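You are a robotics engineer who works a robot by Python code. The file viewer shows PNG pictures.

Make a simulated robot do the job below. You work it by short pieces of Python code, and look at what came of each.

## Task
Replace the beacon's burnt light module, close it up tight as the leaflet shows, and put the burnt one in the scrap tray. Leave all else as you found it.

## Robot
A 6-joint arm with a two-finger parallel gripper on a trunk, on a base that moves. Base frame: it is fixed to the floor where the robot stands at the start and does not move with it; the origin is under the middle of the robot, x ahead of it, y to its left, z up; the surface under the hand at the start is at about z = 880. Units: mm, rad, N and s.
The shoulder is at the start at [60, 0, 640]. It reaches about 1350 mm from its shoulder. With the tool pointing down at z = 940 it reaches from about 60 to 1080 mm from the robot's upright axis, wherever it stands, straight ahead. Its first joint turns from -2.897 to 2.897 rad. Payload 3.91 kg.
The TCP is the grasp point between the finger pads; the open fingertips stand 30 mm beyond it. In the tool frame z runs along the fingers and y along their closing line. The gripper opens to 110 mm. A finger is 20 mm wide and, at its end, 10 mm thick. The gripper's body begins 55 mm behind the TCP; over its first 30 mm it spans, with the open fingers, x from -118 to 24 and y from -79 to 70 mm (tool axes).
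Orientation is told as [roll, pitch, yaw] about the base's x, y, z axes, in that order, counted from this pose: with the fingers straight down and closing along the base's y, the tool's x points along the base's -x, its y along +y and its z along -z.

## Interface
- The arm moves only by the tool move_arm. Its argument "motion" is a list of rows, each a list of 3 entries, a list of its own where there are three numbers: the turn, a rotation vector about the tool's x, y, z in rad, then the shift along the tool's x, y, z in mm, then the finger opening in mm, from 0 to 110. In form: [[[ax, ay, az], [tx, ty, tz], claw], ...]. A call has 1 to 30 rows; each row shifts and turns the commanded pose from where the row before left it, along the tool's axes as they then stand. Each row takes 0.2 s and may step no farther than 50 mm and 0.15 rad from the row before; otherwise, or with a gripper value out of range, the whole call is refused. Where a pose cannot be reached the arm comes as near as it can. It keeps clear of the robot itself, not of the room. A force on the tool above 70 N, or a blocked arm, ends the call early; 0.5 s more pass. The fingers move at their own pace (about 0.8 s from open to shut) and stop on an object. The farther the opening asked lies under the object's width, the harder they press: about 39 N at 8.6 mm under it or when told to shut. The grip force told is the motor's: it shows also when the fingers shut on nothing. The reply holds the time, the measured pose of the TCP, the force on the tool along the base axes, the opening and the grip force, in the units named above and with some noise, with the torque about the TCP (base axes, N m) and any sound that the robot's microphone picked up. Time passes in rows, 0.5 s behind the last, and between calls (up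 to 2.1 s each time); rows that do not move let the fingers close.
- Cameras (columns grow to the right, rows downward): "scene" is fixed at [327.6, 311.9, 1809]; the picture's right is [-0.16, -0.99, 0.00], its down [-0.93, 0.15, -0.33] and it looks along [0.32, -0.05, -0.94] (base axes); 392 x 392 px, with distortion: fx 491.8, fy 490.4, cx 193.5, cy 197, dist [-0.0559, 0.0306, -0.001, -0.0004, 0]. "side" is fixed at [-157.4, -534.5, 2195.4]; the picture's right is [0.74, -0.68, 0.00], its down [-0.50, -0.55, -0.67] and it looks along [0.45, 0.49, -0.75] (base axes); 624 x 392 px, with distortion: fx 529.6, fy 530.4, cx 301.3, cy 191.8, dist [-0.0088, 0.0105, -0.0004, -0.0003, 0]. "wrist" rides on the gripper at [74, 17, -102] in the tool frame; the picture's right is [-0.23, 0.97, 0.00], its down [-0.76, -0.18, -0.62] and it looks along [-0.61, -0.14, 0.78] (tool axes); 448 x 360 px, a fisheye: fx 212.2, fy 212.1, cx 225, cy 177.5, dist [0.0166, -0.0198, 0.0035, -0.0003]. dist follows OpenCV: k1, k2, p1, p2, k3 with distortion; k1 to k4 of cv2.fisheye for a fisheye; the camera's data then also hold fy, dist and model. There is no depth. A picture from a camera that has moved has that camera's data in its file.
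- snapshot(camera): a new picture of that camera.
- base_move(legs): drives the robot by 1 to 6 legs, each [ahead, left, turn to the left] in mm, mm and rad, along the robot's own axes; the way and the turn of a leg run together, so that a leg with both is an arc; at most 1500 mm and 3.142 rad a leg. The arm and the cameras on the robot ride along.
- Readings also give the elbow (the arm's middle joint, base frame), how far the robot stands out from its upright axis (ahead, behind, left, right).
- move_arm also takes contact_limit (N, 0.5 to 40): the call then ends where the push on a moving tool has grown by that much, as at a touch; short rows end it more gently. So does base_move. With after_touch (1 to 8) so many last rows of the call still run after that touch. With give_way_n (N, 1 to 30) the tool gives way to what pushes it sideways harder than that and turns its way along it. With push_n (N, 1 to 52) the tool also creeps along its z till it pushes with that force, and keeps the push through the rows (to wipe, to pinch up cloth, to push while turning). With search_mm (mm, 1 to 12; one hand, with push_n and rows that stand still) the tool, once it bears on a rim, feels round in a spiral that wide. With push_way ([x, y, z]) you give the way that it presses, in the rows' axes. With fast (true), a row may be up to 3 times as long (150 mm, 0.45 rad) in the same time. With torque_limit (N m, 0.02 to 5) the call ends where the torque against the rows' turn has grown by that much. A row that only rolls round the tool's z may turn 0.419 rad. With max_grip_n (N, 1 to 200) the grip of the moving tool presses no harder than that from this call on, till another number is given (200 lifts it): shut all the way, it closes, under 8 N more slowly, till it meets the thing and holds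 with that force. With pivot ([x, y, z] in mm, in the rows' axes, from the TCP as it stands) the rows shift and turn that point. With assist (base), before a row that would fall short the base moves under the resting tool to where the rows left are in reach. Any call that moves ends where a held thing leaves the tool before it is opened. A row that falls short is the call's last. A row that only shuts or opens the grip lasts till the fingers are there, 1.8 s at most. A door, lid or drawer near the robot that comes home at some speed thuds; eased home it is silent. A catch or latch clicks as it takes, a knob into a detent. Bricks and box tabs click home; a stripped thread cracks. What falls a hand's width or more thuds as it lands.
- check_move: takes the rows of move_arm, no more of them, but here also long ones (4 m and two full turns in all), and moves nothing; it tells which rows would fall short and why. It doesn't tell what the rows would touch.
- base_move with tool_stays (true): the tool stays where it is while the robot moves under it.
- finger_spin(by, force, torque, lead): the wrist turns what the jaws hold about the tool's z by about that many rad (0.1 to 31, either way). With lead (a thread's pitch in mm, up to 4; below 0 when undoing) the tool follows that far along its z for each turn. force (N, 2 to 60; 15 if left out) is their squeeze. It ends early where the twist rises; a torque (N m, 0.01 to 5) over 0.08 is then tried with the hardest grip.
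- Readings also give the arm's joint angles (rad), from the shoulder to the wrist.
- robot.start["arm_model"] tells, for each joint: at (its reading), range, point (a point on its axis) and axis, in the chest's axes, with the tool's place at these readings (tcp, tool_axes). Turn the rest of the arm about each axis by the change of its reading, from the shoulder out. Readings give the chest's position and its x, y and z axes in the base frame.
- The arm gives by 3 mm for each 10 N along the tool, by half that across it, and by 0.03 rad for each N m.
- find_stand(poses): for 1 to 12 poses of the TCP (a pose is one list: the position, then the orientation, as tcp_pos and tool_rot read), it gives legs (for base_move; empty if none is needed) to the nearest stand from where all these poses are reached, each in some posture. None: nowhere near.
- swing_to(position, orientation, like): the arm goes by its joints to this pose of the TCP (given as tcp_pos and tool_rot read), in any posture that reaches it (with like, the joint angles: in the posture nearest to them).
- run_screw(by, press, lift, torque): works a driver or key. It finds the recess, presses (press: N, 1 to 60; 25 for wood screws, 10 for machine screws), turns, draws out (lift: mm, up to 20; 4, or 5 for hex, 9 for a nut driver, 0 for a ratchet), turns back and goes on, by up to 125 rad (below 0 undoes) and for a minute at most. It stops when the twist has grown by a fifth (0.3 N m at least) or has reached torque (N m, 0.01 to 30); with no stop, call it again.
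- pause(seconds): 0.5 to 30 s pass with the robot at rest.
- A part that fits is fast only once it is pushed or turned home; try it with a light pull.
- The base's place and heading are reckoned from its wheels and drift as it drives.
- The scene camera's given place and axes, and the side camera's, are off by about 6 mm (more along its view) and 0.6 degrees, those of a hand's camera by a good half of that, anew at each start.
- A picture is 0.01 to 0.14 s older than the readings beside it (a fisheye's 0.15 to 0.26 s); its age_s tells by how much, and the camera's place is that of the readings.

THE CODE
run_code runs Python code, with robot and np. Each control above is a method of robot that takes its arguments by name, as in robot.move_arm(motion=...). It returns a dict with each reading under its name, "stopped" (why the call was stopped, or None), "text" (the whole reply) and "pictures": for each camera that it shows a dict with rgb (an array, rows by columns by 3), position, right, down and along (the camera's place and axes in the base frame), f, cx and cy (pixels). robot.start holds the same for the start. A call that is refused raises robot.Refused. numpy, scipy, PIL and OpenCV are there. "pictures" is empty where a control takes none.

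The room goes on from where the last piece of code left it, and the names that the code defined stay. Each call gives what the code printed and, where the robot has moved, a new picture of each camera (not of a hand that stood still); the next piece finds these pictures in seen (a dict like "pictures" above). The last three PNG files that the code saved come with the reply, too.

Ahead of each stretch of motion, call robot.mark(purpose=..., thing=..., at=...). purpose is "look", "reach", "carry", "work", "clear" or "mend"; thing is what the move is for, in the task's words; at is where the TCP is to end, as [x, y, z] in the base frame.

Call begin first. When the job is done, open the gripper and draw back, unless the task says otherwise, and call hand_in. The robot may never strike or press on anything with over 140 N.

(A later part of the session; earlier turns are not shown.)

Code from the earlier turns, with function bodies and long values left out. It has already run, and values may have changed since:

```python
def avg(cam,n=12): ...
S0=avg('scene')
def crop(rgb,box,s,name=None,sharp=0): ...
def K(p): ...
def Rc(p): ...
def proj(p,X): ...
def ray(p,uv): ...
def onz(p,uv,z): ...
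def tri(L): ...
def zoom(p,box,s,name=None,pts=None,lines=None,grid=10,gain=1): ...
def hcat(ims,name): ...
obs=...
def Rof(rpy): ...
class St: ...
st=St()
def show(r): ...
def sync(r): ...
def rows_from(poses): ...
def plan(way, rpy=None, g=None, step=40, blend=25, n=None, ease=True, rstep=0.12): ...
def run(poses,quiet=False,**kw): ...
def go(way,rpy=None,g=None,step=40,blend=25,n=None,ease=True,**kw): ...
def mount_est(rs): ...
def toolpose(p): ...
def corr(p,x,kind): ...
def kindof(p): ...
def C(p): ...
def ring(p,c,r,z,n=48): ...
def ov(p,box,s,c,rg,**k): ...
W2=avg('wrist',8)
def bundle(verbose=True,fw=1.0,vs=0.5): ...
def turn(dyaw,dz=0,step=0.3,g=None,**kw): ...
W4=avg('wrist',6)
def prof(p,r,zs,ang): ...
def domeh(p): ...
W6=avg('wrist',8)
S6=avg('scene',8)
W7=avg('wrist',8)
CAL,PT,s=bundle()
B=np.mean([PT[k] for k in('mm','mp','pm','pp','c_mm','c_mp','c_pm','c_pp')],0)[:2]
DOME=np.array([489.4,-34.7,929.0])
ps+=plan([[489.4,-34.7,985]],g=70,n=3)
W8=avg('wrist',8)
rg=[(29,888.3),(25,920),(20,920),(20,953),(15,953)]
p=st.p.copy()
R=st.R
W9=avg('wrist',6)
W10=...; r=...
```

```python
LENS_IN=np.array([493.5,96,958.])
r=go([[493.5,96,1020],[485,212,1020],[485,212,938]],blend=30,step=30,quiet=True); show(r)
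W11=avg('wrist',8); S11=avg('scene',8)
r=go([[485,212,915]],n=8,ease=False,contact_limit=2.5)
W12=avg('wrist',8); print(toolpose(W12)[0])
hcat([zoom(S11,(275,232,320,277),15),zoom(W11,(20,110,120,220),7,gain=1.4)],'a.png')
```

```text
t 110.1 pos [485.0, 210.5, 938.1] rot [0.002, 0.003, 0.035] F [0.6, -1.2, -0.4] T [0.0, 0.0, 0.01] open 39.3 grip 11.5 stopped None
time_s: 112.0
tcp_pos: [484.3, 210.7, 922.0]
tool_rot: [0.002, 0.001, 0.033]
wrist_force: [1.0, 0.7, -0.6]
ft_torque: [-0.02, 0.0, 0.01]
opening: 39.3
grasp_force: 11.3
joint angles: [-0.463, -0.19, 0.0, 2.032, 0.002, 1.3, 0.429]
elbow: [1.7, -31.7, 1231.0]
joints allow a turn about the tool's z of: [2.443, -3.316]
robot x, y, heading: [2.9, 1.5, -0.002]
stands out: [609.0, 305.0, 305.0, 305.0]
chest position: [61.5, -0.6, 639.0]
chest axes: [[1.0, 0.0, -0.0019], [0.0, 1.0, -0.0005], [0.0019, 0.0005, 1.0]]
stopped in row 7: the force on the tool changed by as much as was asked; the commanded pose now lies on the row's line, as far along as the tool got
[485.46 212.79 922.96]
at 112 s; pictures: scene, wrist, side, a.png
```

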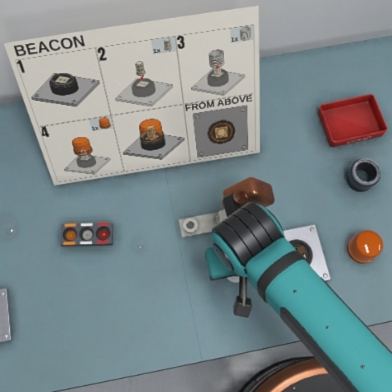

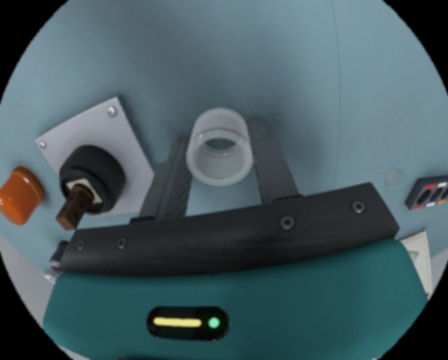

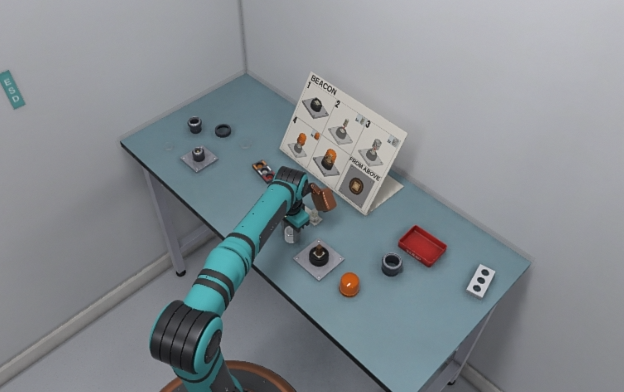

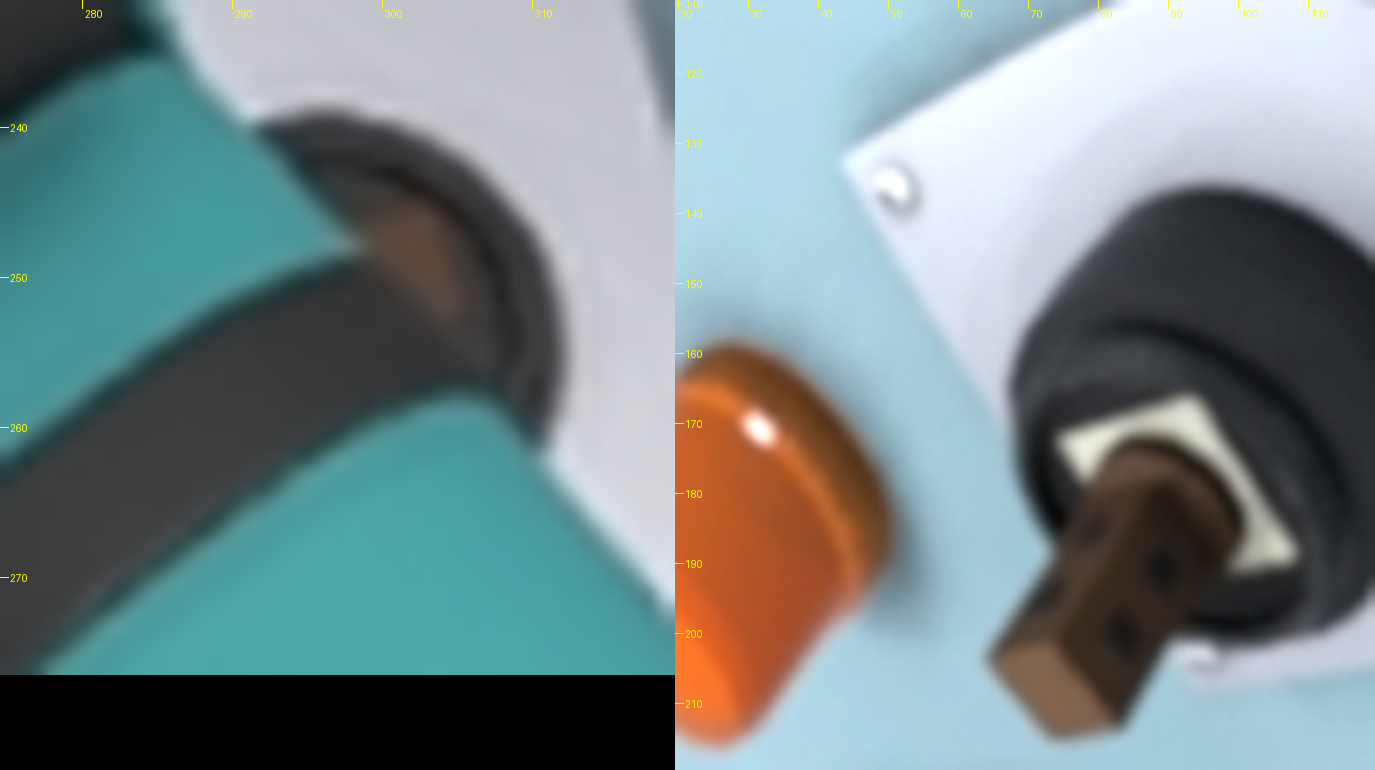

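```python
def pp(p,keys): return proj(C(p),[PT[k] for k in keys])
pk=('mm','mp','pm','pp','c_mm','c_mp','c_pm','c_pp')
hcat([zoom(W11,(30,80,180,230),7,pts=pp(W11,pk),gain=1.1)],'a.png')
hcat([zoom(W12,(25,85,175,235),7,pts=pp(W12,pk),gain=1.1)],'b.png')
hcat([zoom(W8,(200,130,245,175),15,gain=2,grid=5),zoom(W9,(200,130,245,175),15,gain=2,grid=5)],'c.png')
```

```text
at 112 s; pictures: a.png, b.png, c.png
```

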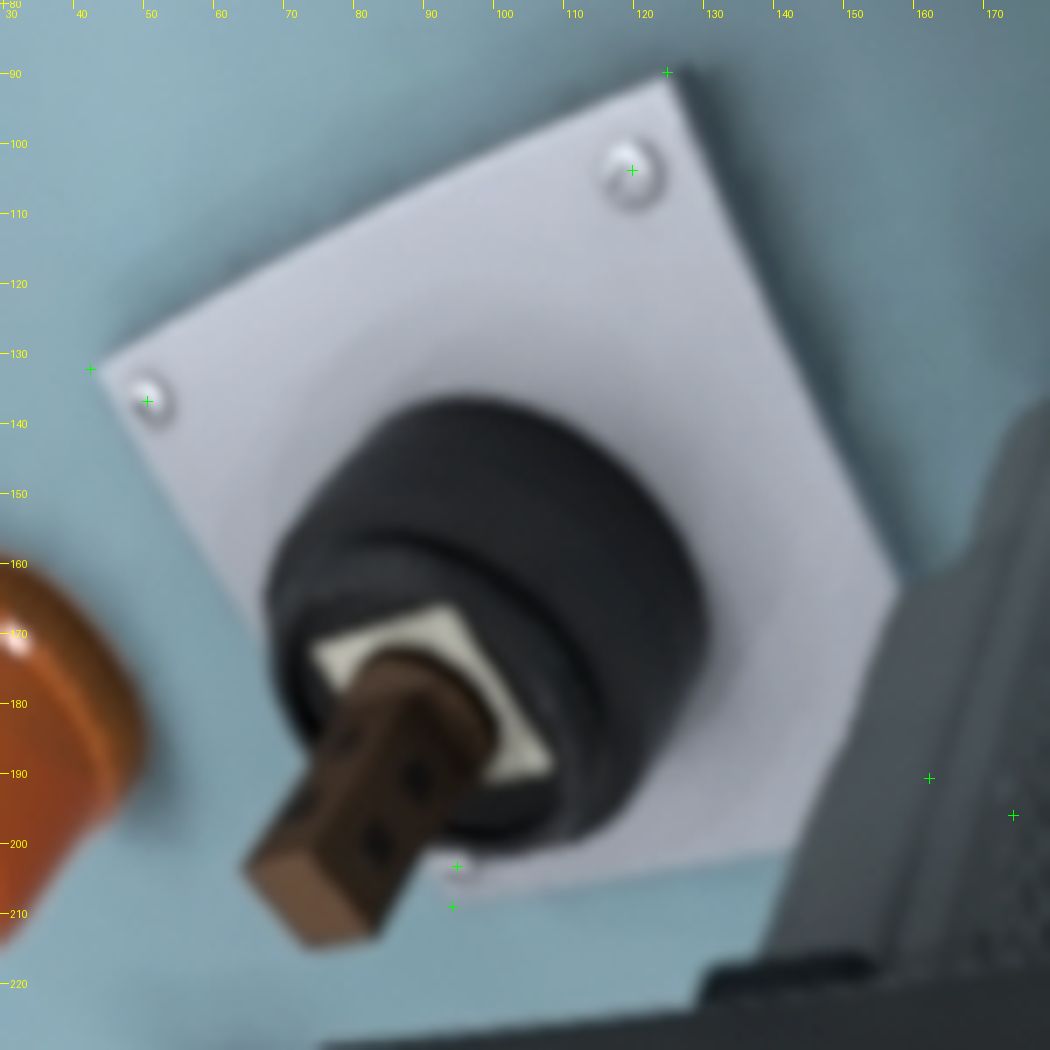

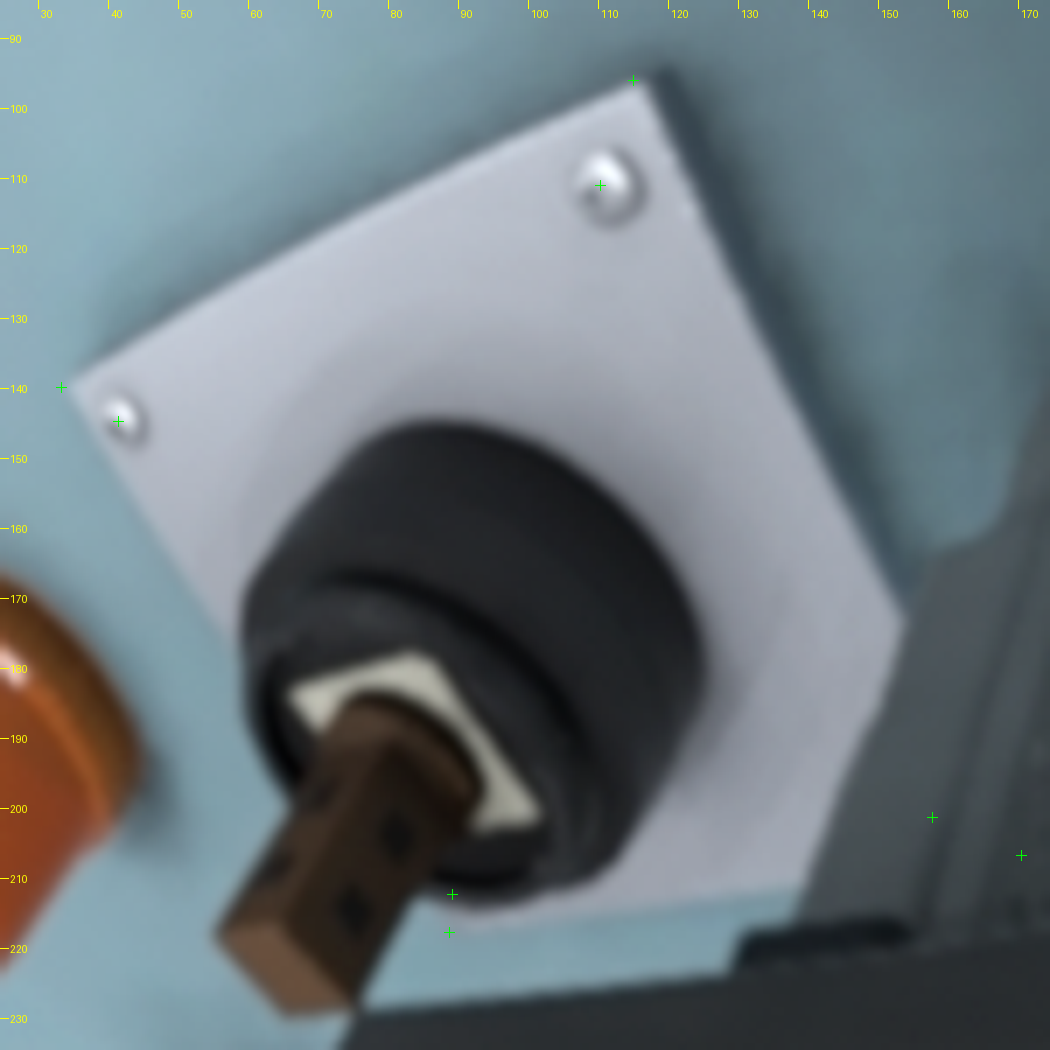

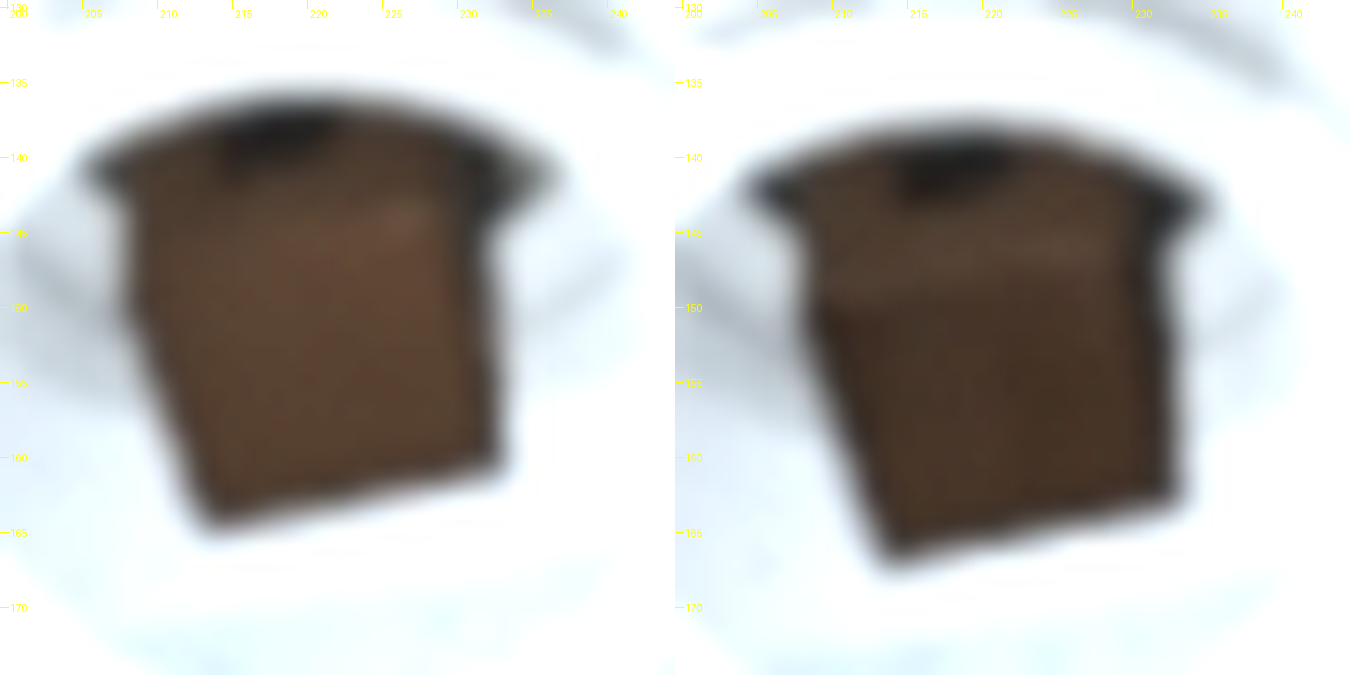

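```python
obs['mm'].append((W12,(42.0,144.7))); obs['mp'].append((W12,(111.6,111.2))); obs['c_mm'].append((W12,(34.0,139.6))); obs['c_mp'].append((W12,(116.2,96.2)))
obs['mm'].append((W11,(51.0,137.0))); obs['mp'].append((W11,(119.8,104.4))); obs['c_mm'].append((W11,(43.0,132.3))); obs['c_mp'].append((W11,(125.0,90.2)))
obs['b_mm']=[(W11,(63.8,203.5)),(W12,(54.7,218.0)),(W9,(207.8,150.4))]
obs['b_pm']=[(W11,(73.3,215.6)),(W12,(65.2,230.3)),(W9,(213.2,167.9))]
obs['b_pp']=[(W11,(83.9,213.6)),(W9,(233.7,163.5))]
obs['s_mm']=[(W11,(73.5,172.0)),(W12,(65.3,182.9)),(W10,(203.2,102.6))]
obs['s_mp']=[(W11,(93.9,165.5)),(W12,(85.2,177.2)),(W10,(231.8,96.0))]
hcat([zoom(W9,(130,30,300,190),4.4,pts=pp(W9,pk)),zoom(W10,(130,30,300,190),4.4,pts=pp(W10,pk))],'a.png')
hcat([zoom(W10,(305,130,390,195),14,pts=pp(W10,('hole','modtop','h_mm','h_mp','h_pp','h_pm')))],'b.png')
for k in ('b_mm','b_pm','b_pp','s_mm','s_mp'): print(k,tri([(C(p),uv) for p,uv in obs[k]]))
print(onz(C(W11),(109.2,189.3),917),onz(C(W12),(102.3,201.8),917))
```

```text
b_mm (array([487.66,  89.65, 948.51]), [array([0.5, 0.7]), array([-0.1,  0.2]), array([-0.4, -1.1])])
b_pm (array([500.9 ,  89.94, 948.93]), [array([0.4, 0.7]), array([-0.2, -0.1]), array([-0.3, -0.8])])
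b_pp (array([500.37, 103.14, 948.53]), [array([0.3, 0.8]), array([-0.3, -0.9])])
s_mm (array([481.36,  82.07, 914.13]), [array([0.4, 0. ]), array([-0.5, -0.2]), array([0. , 0.1])])
s_mp (array([480.83, 107.95, 913.44]), [array([0.2, 0.1]), array([-0.4, -0.4]), array([0.1, 0.2])])
[504.43 111.74 917.  ] [505.07 112.32 917.  ]
at 112 s; pictures: a.png, b.png
```

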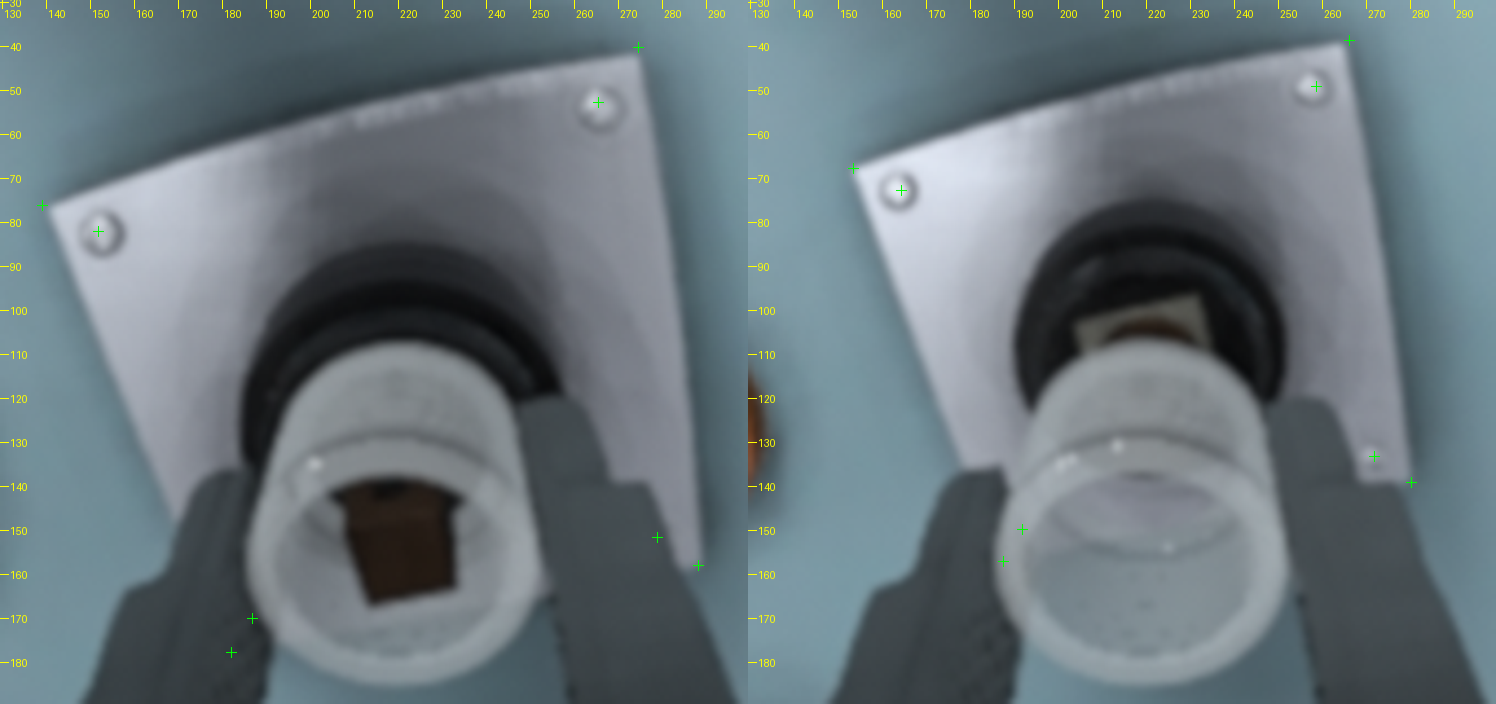

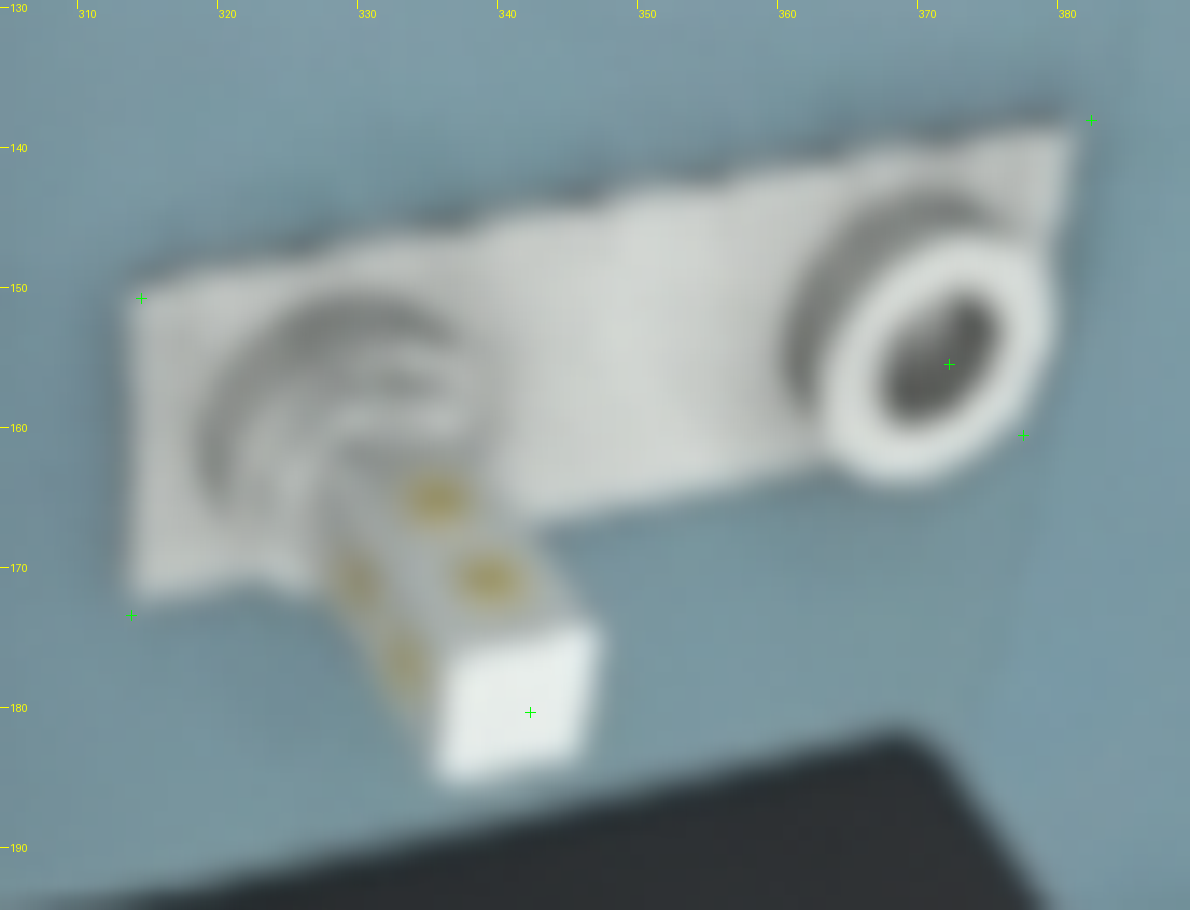

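```python
LENS=np.array([485,211.6,922.5])
def hold(n=1): return [(st.p.copy(),st.R.copy(),st.g)]*n
def chain(*segs):
    # segs: (way,kwargs); plans them one after another from the commanded pose
    p0,R0_,g0=st.p.copy(),st.R.copy(),st.g; out=[]
    for way,kw in segs:
        if way is None: ps=[(st.p.copy(),st.R.copy(),kw.get('g',st.g))]*kw.get('n',1)
        else: ps=plan(way,**kw)
        out+=ps; st.p,st.R,st.g=ps[-1][0].copy(),ps[-1][1].copy(),ps[-1][2]
    st.p,st.R,st.g=p0,R0_,g0
    return out
st.p=LENS.copy(); st.R=Rof([0,0,0.033])
robot.mark(purpose='clear',thing="clear lens",at=[485,211.6,960])
r=run(chain((None,dict(g=56,n=1)),([[485,211.6,962]],dict(n=3))),quiet=True); show(r)
robot.mark(purpose='reach',thing="burnt light module",at=[493.8,96.2,955])
r=run(chain(([[485,211.6,1000],[493.8,96.2,1000],[493.8,96.2,955]],dict(rpy=[0,0,0.031],g=30,blend=22,step=26)),(None,dict(n=1))))
W13=avg('wrist',8); print(toolpose(W13)[0])
zoom(W13,(160,70,290,200),8,'a.png',gain=1.4,pts=proj(C(W13),[toolpose(W13)[0]+toolpose(W13)[1]@np.array([x,y,6.4]) for x in(-6.6,6.6) for y in(-6.6,6.6)]))
```

```text
t 113.6 pos [486.0, 211.9, 962.7] rot [0.002, 0.003, 0.033] F [0.5, -0.6, -0.6] T [0.0, -0.01, 0.01] open 56.5 grip 0.1 stopped None
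time_s: 116.7
tcp_pos: [494.2, 94.6, 956.3]
tool_rot: [0.003, 0.001, 0.029]
wrist_force: [0.2, 0.0, 0.9]
ft_torque: [-0.01, 0.04, 0.0]
opening: 32.0
grasp_force: 0.1
joint angles: [-0.216, -0.253, 0.0, 2.023, 0.002, 1.368, 0.188]
elbow: [-40.5, -23.0, 1224.4]
joints allow a turn about the tool's z of: [2.793, -3.142]
robot x, y, heading: [2.9, 1.5, -0.002]
stands out: [617.0, 305.0, 305.0, 305.0]
chest position: [61.4, -0.8, 639.0]
chest axes: [[1.0, 0.0, -0.0017], [0.0, 1.0, -0.0002], [0.0017, 0.0002, 1.0]]
[493.17  96.66 954.98]
at 117 s; pictures: scene, wrist, side, a.png
```

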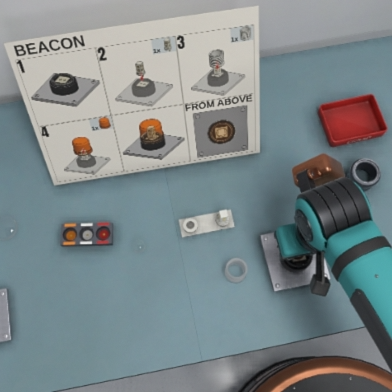

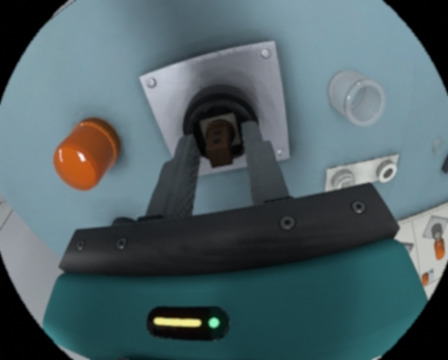

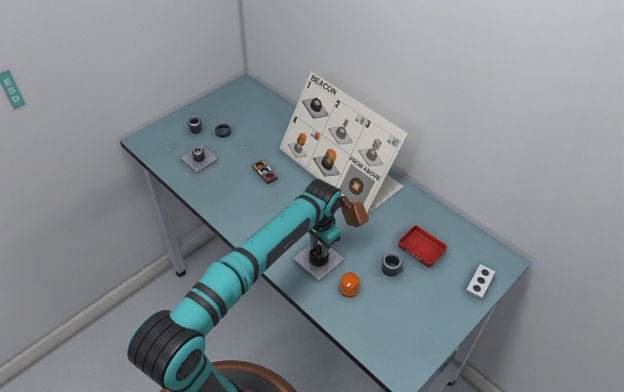

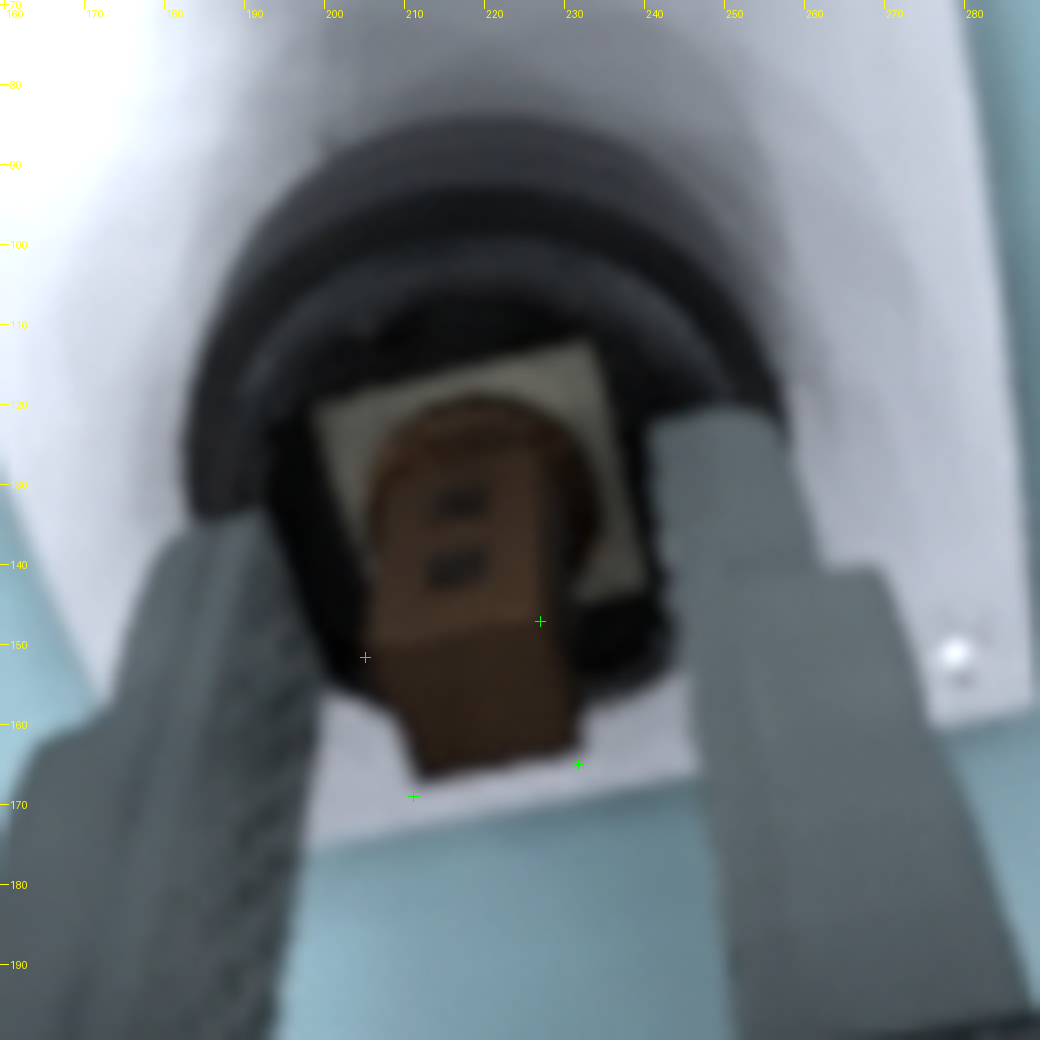

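```python
robot.mark(purpose='work',thing="burnt light module",at=[493.8,96.2,980])
p=st.p.copy(); R=st.R
r=run([(p,R,20),(p,R,0),(p,R,0),(p,R,0)],max_grip_n=35)
W14=avg('wrist',10); print(toolpose(W14)[0]); SEAT=p.copy(); SEAT_R=R.copy()
if 10<r['opening']<16:
    r=go([p+[0,0,22]],n=7,ease=False,contact_limit=28)
    W15=avg('wrist',10); print(toolpose(W15)[0])
    hcat([zoom(W14,(180,85,260,180),9,gain=1.5),zoom(W15,(180,85,260,180),9,gain=1.5)],'a.png')
```

```text
time_s: 118.1
tcp_pos: [494.5, 95.6, 956.2]
tool_rot: [0.001, 0.002, 0.029]
wrist_force: [0.4, -0.7, 0.0]
mean force: [0.26, 0.38, 0.09]
ft_torque: [0.01, 0.0, -0.03]
opening: 12.7
grasp_force: 34.7
joint angles: [-0.218, -0.253, 0.0, 2.023, 0.0, 1.37, 0.19]
elbow: [-40.8, -21.4, 1227.5]
joints allow a turn about the tool's z of: [2.793, -3.142]
robot x, y, heading: [2.9, 1.5, -0.002]
stands out: [618.0, 305.0, 305.0, 305.0]
chest position: [61.5, -0.8, 639.0]
chest axes: [[1.0, -0.0001, -0.0018], [0.0001, 1.0, -0.0001], [0.0018, 0.0001, 1.0]]
[493.34  96.3  955.33]
time_s: 120.0
tcp_pos: [493.2, 95.7, 977.6]
tool_rot: [0.003, 0.002, 0.029]
wrist_force: [0.1, -0.4, 0.6]
ft_torque: [0.0, 0.02, 0.03]
opening: 12.7
grasp_force: 34.6
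joint angles: [-0.215, -0.255, 0.0, 1.986, 0.002, 1.41, 0.187]
elbow: [-43.3, -22.8, 1227.2]
joints allow a turn about the tool's z of: [2.793, -3.142]
robot x, y, heading: [2.9, 1.5, -0.002]
stands out: [618.0, 305.0, 305.0, 305.0]
chest position: [61.4, -0.8, 639.0]
chest axes: [[1.0, 0.0, -0.0018], [0.0, 1.0, -0.0002], [0.0018, 0.0002, 1.0]]
heard: pop
[495.    95.04 977.95]
at 120 s; pictures: scene, wrist, side, a.png
```

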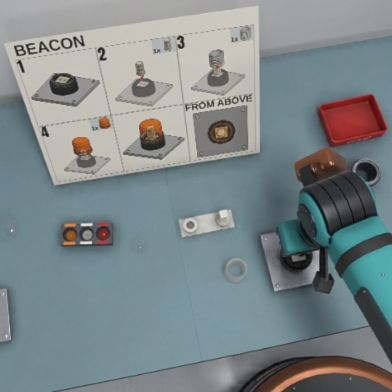

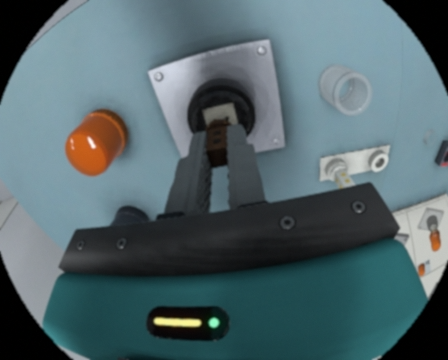

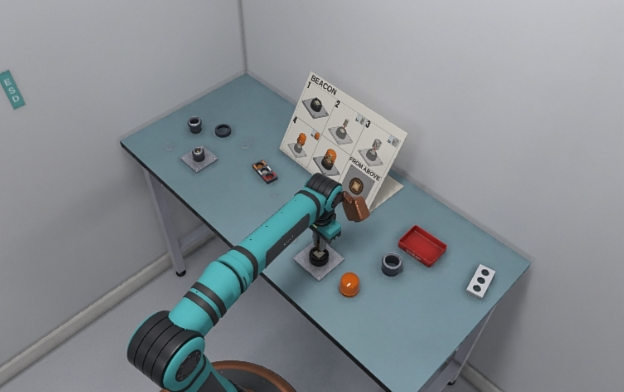

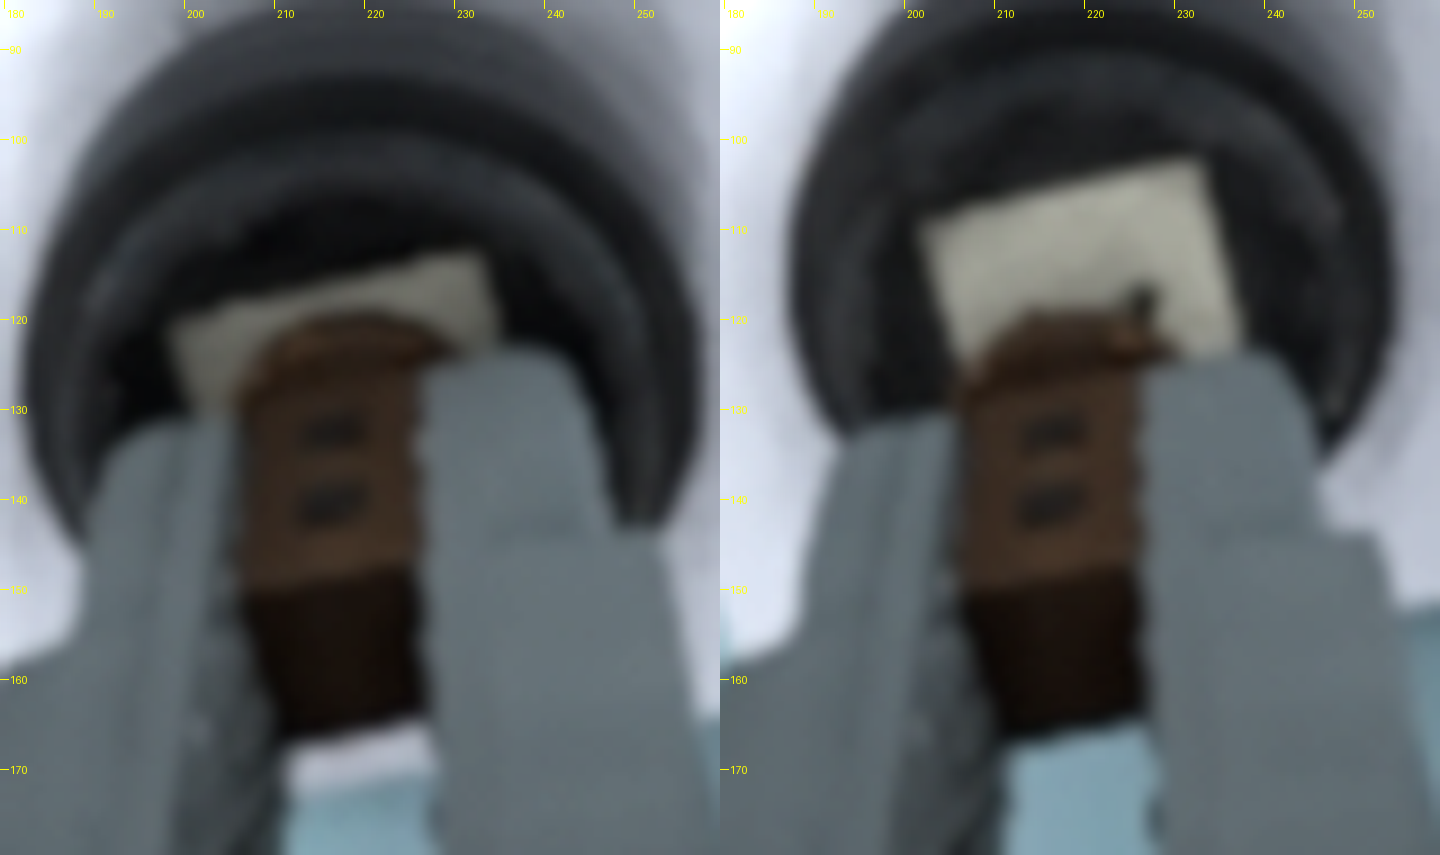

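```python
T1=[onz(C(S0),a,906) for a in [(318.5,106),(372,93.5),(387,128),(332,142)]]; print(T1,np.mean(T1,0))
print([onz(C(S0),a,882) for a in [(262,57),(390,41)]])
tc=np.mean(T1,0)
robot.mark(purpose='carry',thing="burnt light module",at=[tc[0],tc[1],935])
r=go([[493.8,96.2,1015],[tc[0],tc[1],1015],[tc[0],tc[1],948]],blend=45,step=38,quiet=True); show(r)
W16=avg('wrist',8); D16=avg('side',10); S16=avg('scene',10)
r=go([[tc[0],tc[1],922]],n=8,ease=False,contact_limit=2.5)
hcat([zoom(S16,(275,232,320,277),15),zoom(D16,(395,205,450,275),11)],'a.png')
```

```text
[array([792.24, -22.84, 906.  ]), array([ 803.08, -142.17,  906.  ]), array([ 719.61, -149.43,  906.  ]), array([707.35, -29.17, 906.  ])] [755.57 -85.9  906.  ]
[array([945.49,  60.89, 882.  ]), array([ 941.18, -234.64,  882.  ])]
t 123.2 pos [754.4, -88.4, 948.3] rot [0.003, 0.002, 0.029] F [-0.5, -0.6, -0.5] T [-0.02, -0.02, 0.0] open 12.7 grip 34.5 stopped None
time_s: 125.1
tcp_pos: [754.7, -88.0, 933.4]
tool_rot: [0.003, 0.002, 0.029]
wrist_force: [-0.4, 0.3, 1.6]
ft_torque: [0.01, 0.0, 0.02]
opening: 12.7
grasp_force: 34.9
joint angles: [0.127, 0.182, 0.0, 1.606, 0.002, 1.353, -0.155]
elbow: [209.0, -18.2, 1213.8]
joints allow a turn about the tool's z of: [3.142, -2.793]
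robot x, y, heading: [2.9, 1.5, -0.002]
stands out: [879.0, 305.0, 305.0, 305.0]
chest position: [61.7, -0.7, 639.3]
chest axes: [[1.0, 0.0, -0.0038], [0.0, 1.0, 0.0003], [0.0038, -0.0003, 1.0]]
stopped in row 7: the force on the tool changed by as much as was asked; the commanded pose now lies on the row's line, as far along as the tool got
at 125 s; pictures: scene, wrist, side, a.png
```

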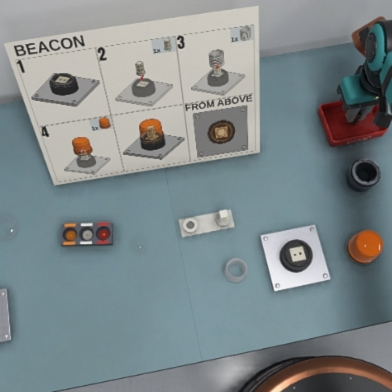

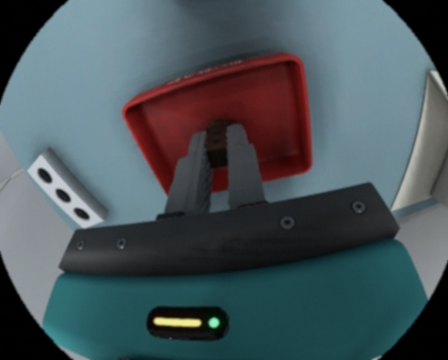

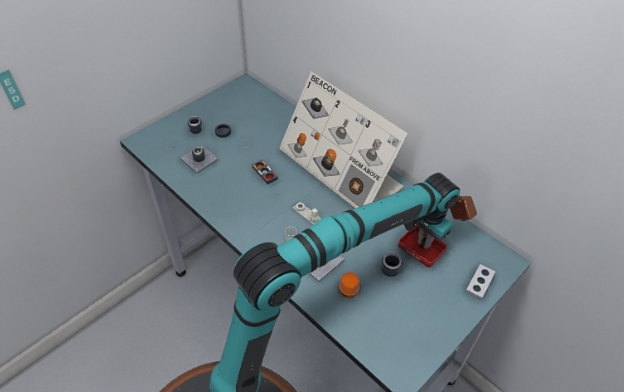

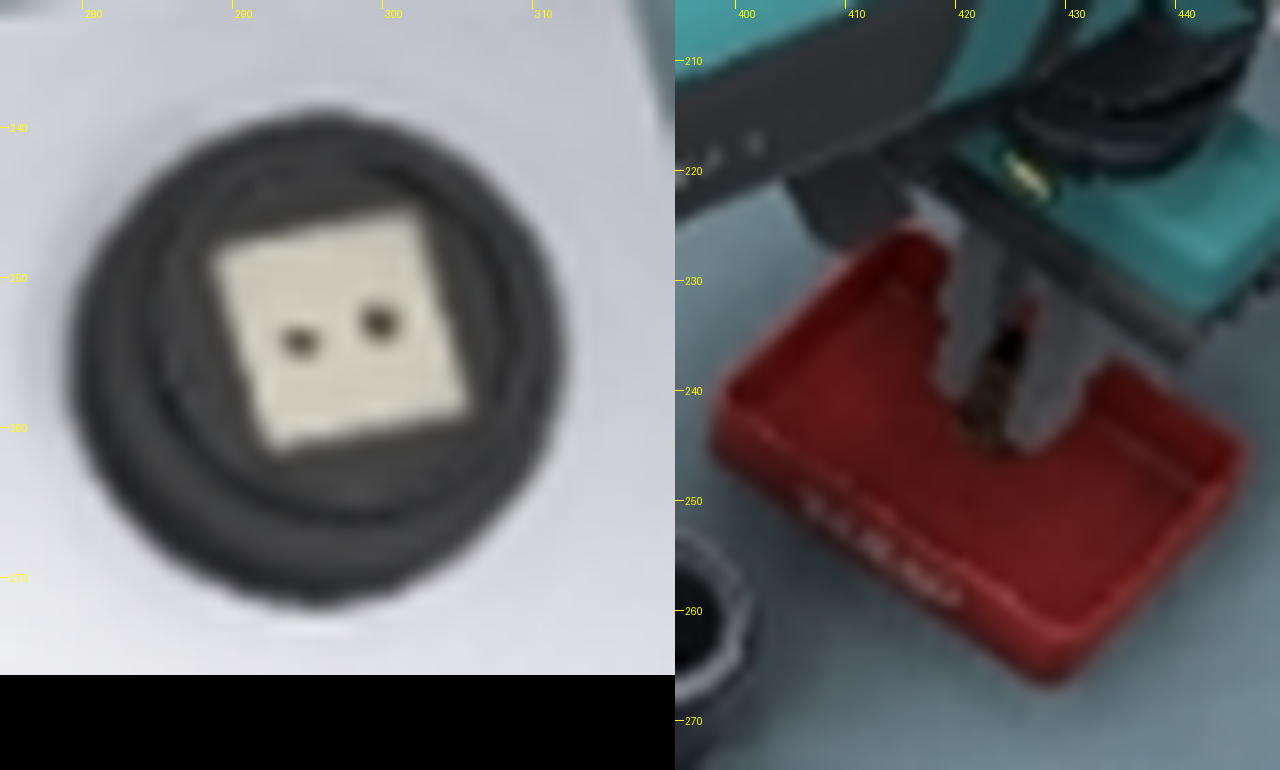

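```python
robot.mark(purpose='clear',thing="burnt light module",at=[745,-70,995])
p=st.p.copy()
r=run(chain((None,dict(g=40,n=2)),([p+[0,0,40],[745,-70,995]],dict(n=4))),quiet=True); print(r['text'])
W17=avg('wrist',10)
zoom(W17,(150,70,270,170),10,'a.png',gain=1.5)
hcat([zoom(W2,(350,0,405,40),12,grid=5),zoom(W4,(58,150,100,195),14,grid=5)],'b.png')
print([onz(C(S16),a,914) for a in [(294.5,254.3),(299.8,253.1),(288.4,247.9),(302.1,245.2),(306,258.8),(292.3,261.9)]])
for p_,L in ((W10,[(336.5,176),(347.4,173.8),(345.8,183.6),(335.5,185.8)]),(W4,[(66.3,170.2),(77.7,175.4),(76.3,185.3),(65,179.5)])):
    Q=np.array([onz(C(p_),a,927.6) for a in L]); print(Q,Q.mean(0),[np.arctan2(*(Q[(i+1)%4]-Q[i])[1::-1])%(np.pi/2) for i in range(4)])
```

```text
time_s: 127.0
tcp_pos: [744.4, -71.1, 996.9]
tool_rot: [0.003, 0.002, 0.029]
wrist_force: [-0.4, 0.1, 0.4]
ft_torque: [0.0, 0.01, 0.0]
opening: 39.8
grasp_force: 0.1
joint angles: [0.103, 0.152, 0.0, 1.531, 0.002, 1.459, -0.129]
elbow: [195.2, -16.4, 1216.5]
joints allow a turn about the tool's z of: [3.142, -2.793]
robot x, y, heading: [2.9, 1.5, -0.002]
stands out: [869.0, 305.0, 305.0, 305.0]
chest position: [61.7, -0.7, 639.4]
chest axes: [[1.0, -0.0001, -0.0037], [0.0001, 1.0, 0.0003], [0.0037, -0.0003, 1.0]]
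[array([493.01, 101.1 , 914.  ]), array([493.57,  90.91, 914.  ]), array([506.74, 109.5 , 914.  ]), array([507.47,  83.21, 914.  ]), array([481.17,  82.11, 914.  ]), array([479.78, 108.35, 914.  ])]
[[580.91 208.51 927.6 ]
 [580.56 222.76 927.6 ]
 [595.61 223.45 927.6 ]
 [595.99 209.54 927.6 ]] [588.27 216.07 927.6 ] [np.float64(0.024631014706552046), np.float64(0.045949678658364836), np.float64(0.027348372518154918), np.float64(0.0684917742830784)]
[[596.73 209.8  927.6 ]
 [582.92 207.83 927.6 ]
 [582.23 223.13 927.6 ]
 [596.64 224.27 927.6 ]] [589.63 216.26 927.6 ] [np.float64(0.14129893424908868), np.float64(0.04502069637146744), np.float64(0.07873690328937635), np.float64(0.006270895579857383)]
at 127 s; pictures: scene, wrist, side, a.png, b.png
```

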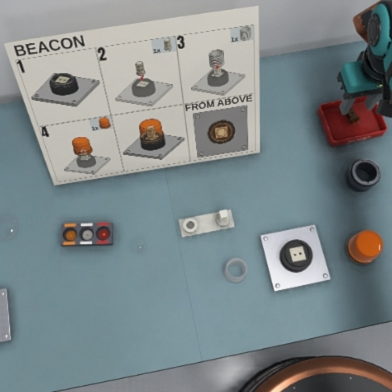

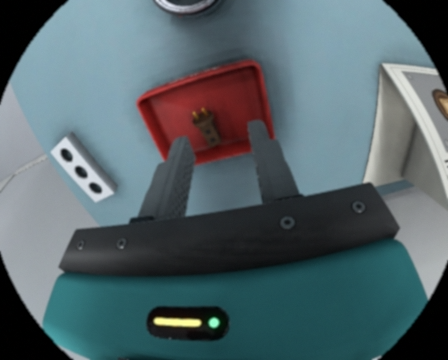

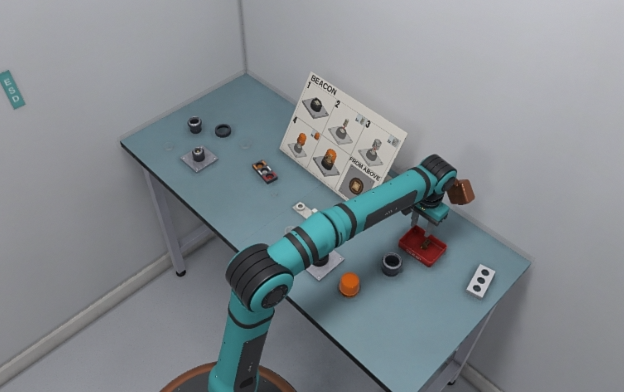

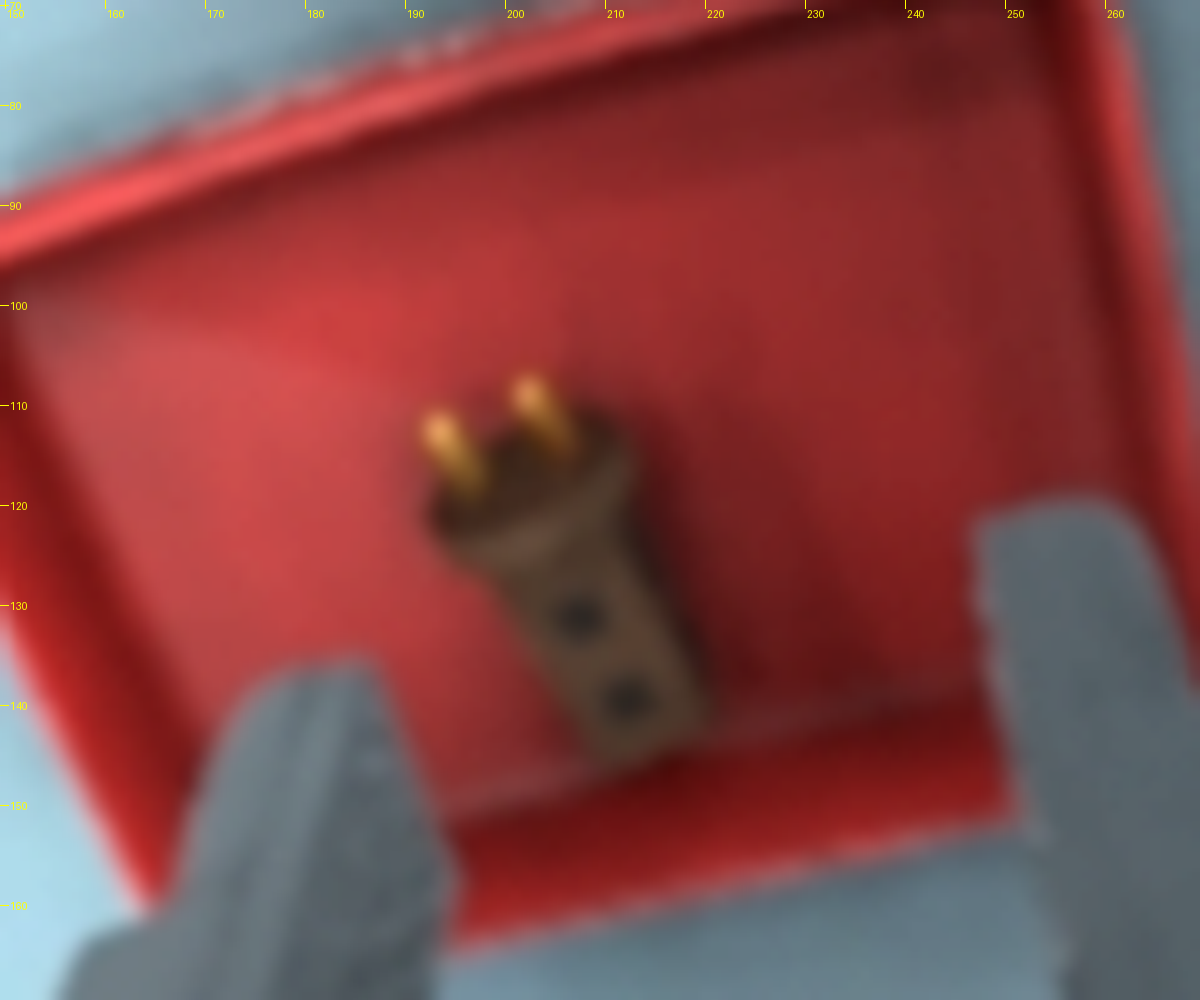

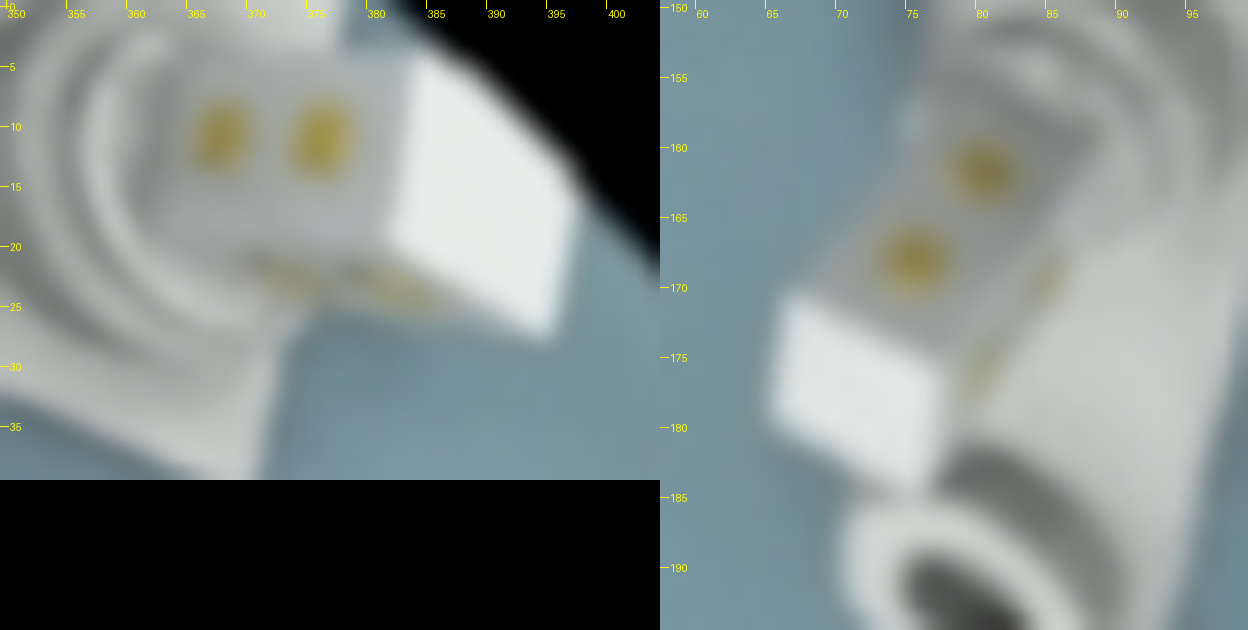

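```python
NEW=np.array([589,216.6,934.0])
robot.mark(purpose='reach',thing="new light module",at=list(NEW))
r=run(chain(([[610,30,995],[589,216.6,985],NEW],dict(rpy=[0,0,0.033],g=32,blend=35,step=32)),(None,dict(n=1))))
W18=avg('wrist',10); print(toolpose(W18)[0])
def sq(p,dz=6.4,h=6.8):
    t,R=toolpose(p); return proj(C(p),[t+R@np.array([x,y,dz]) for x in(-h,h) for y in(-h,h)])
hcat([zoom(W13,(185,100,255,180),10,gain=1.5,pts=sq(W13),grid=5),zoom(W18,(185,100,255,180),10,pts=sq(W18),grid=5)],'a.png')
```

```text
time_s: 130.8
tcp_pos: [590.0, 218.5, 933.6]
tool_rot: [-0.004, -0.007, 0.029]
wrist_force: [0.4, -0.2, -0.5]
ft_torque: [0.04, -0.04, -0.02]
opening: 32.3
grasp_force: 0.1
joint angles: [-0.393, -0.031, 0.0, 1.857, -0.007, 1.309, 0.367]
elbow: [86.0, 9.8, 1236.1]
joints allow a turn about the tool's z of: [2.618, -3.316]
robot x, y, heading: [2.9, 1.5, -0.002]
stands out: [713.0, 305.0, 305.0, 305.0]
chest position: [61.6, 0.4, 639.0]
chest axes: [[1.0, 0.0001, -0.0027], [-0.0001, 1.0, -0.0007], [0.0027, 0.0007, 1.0]]
[590.31 220.75 933.5 ]
at 131 s; pictures: scene, wrist, side, a.png
```

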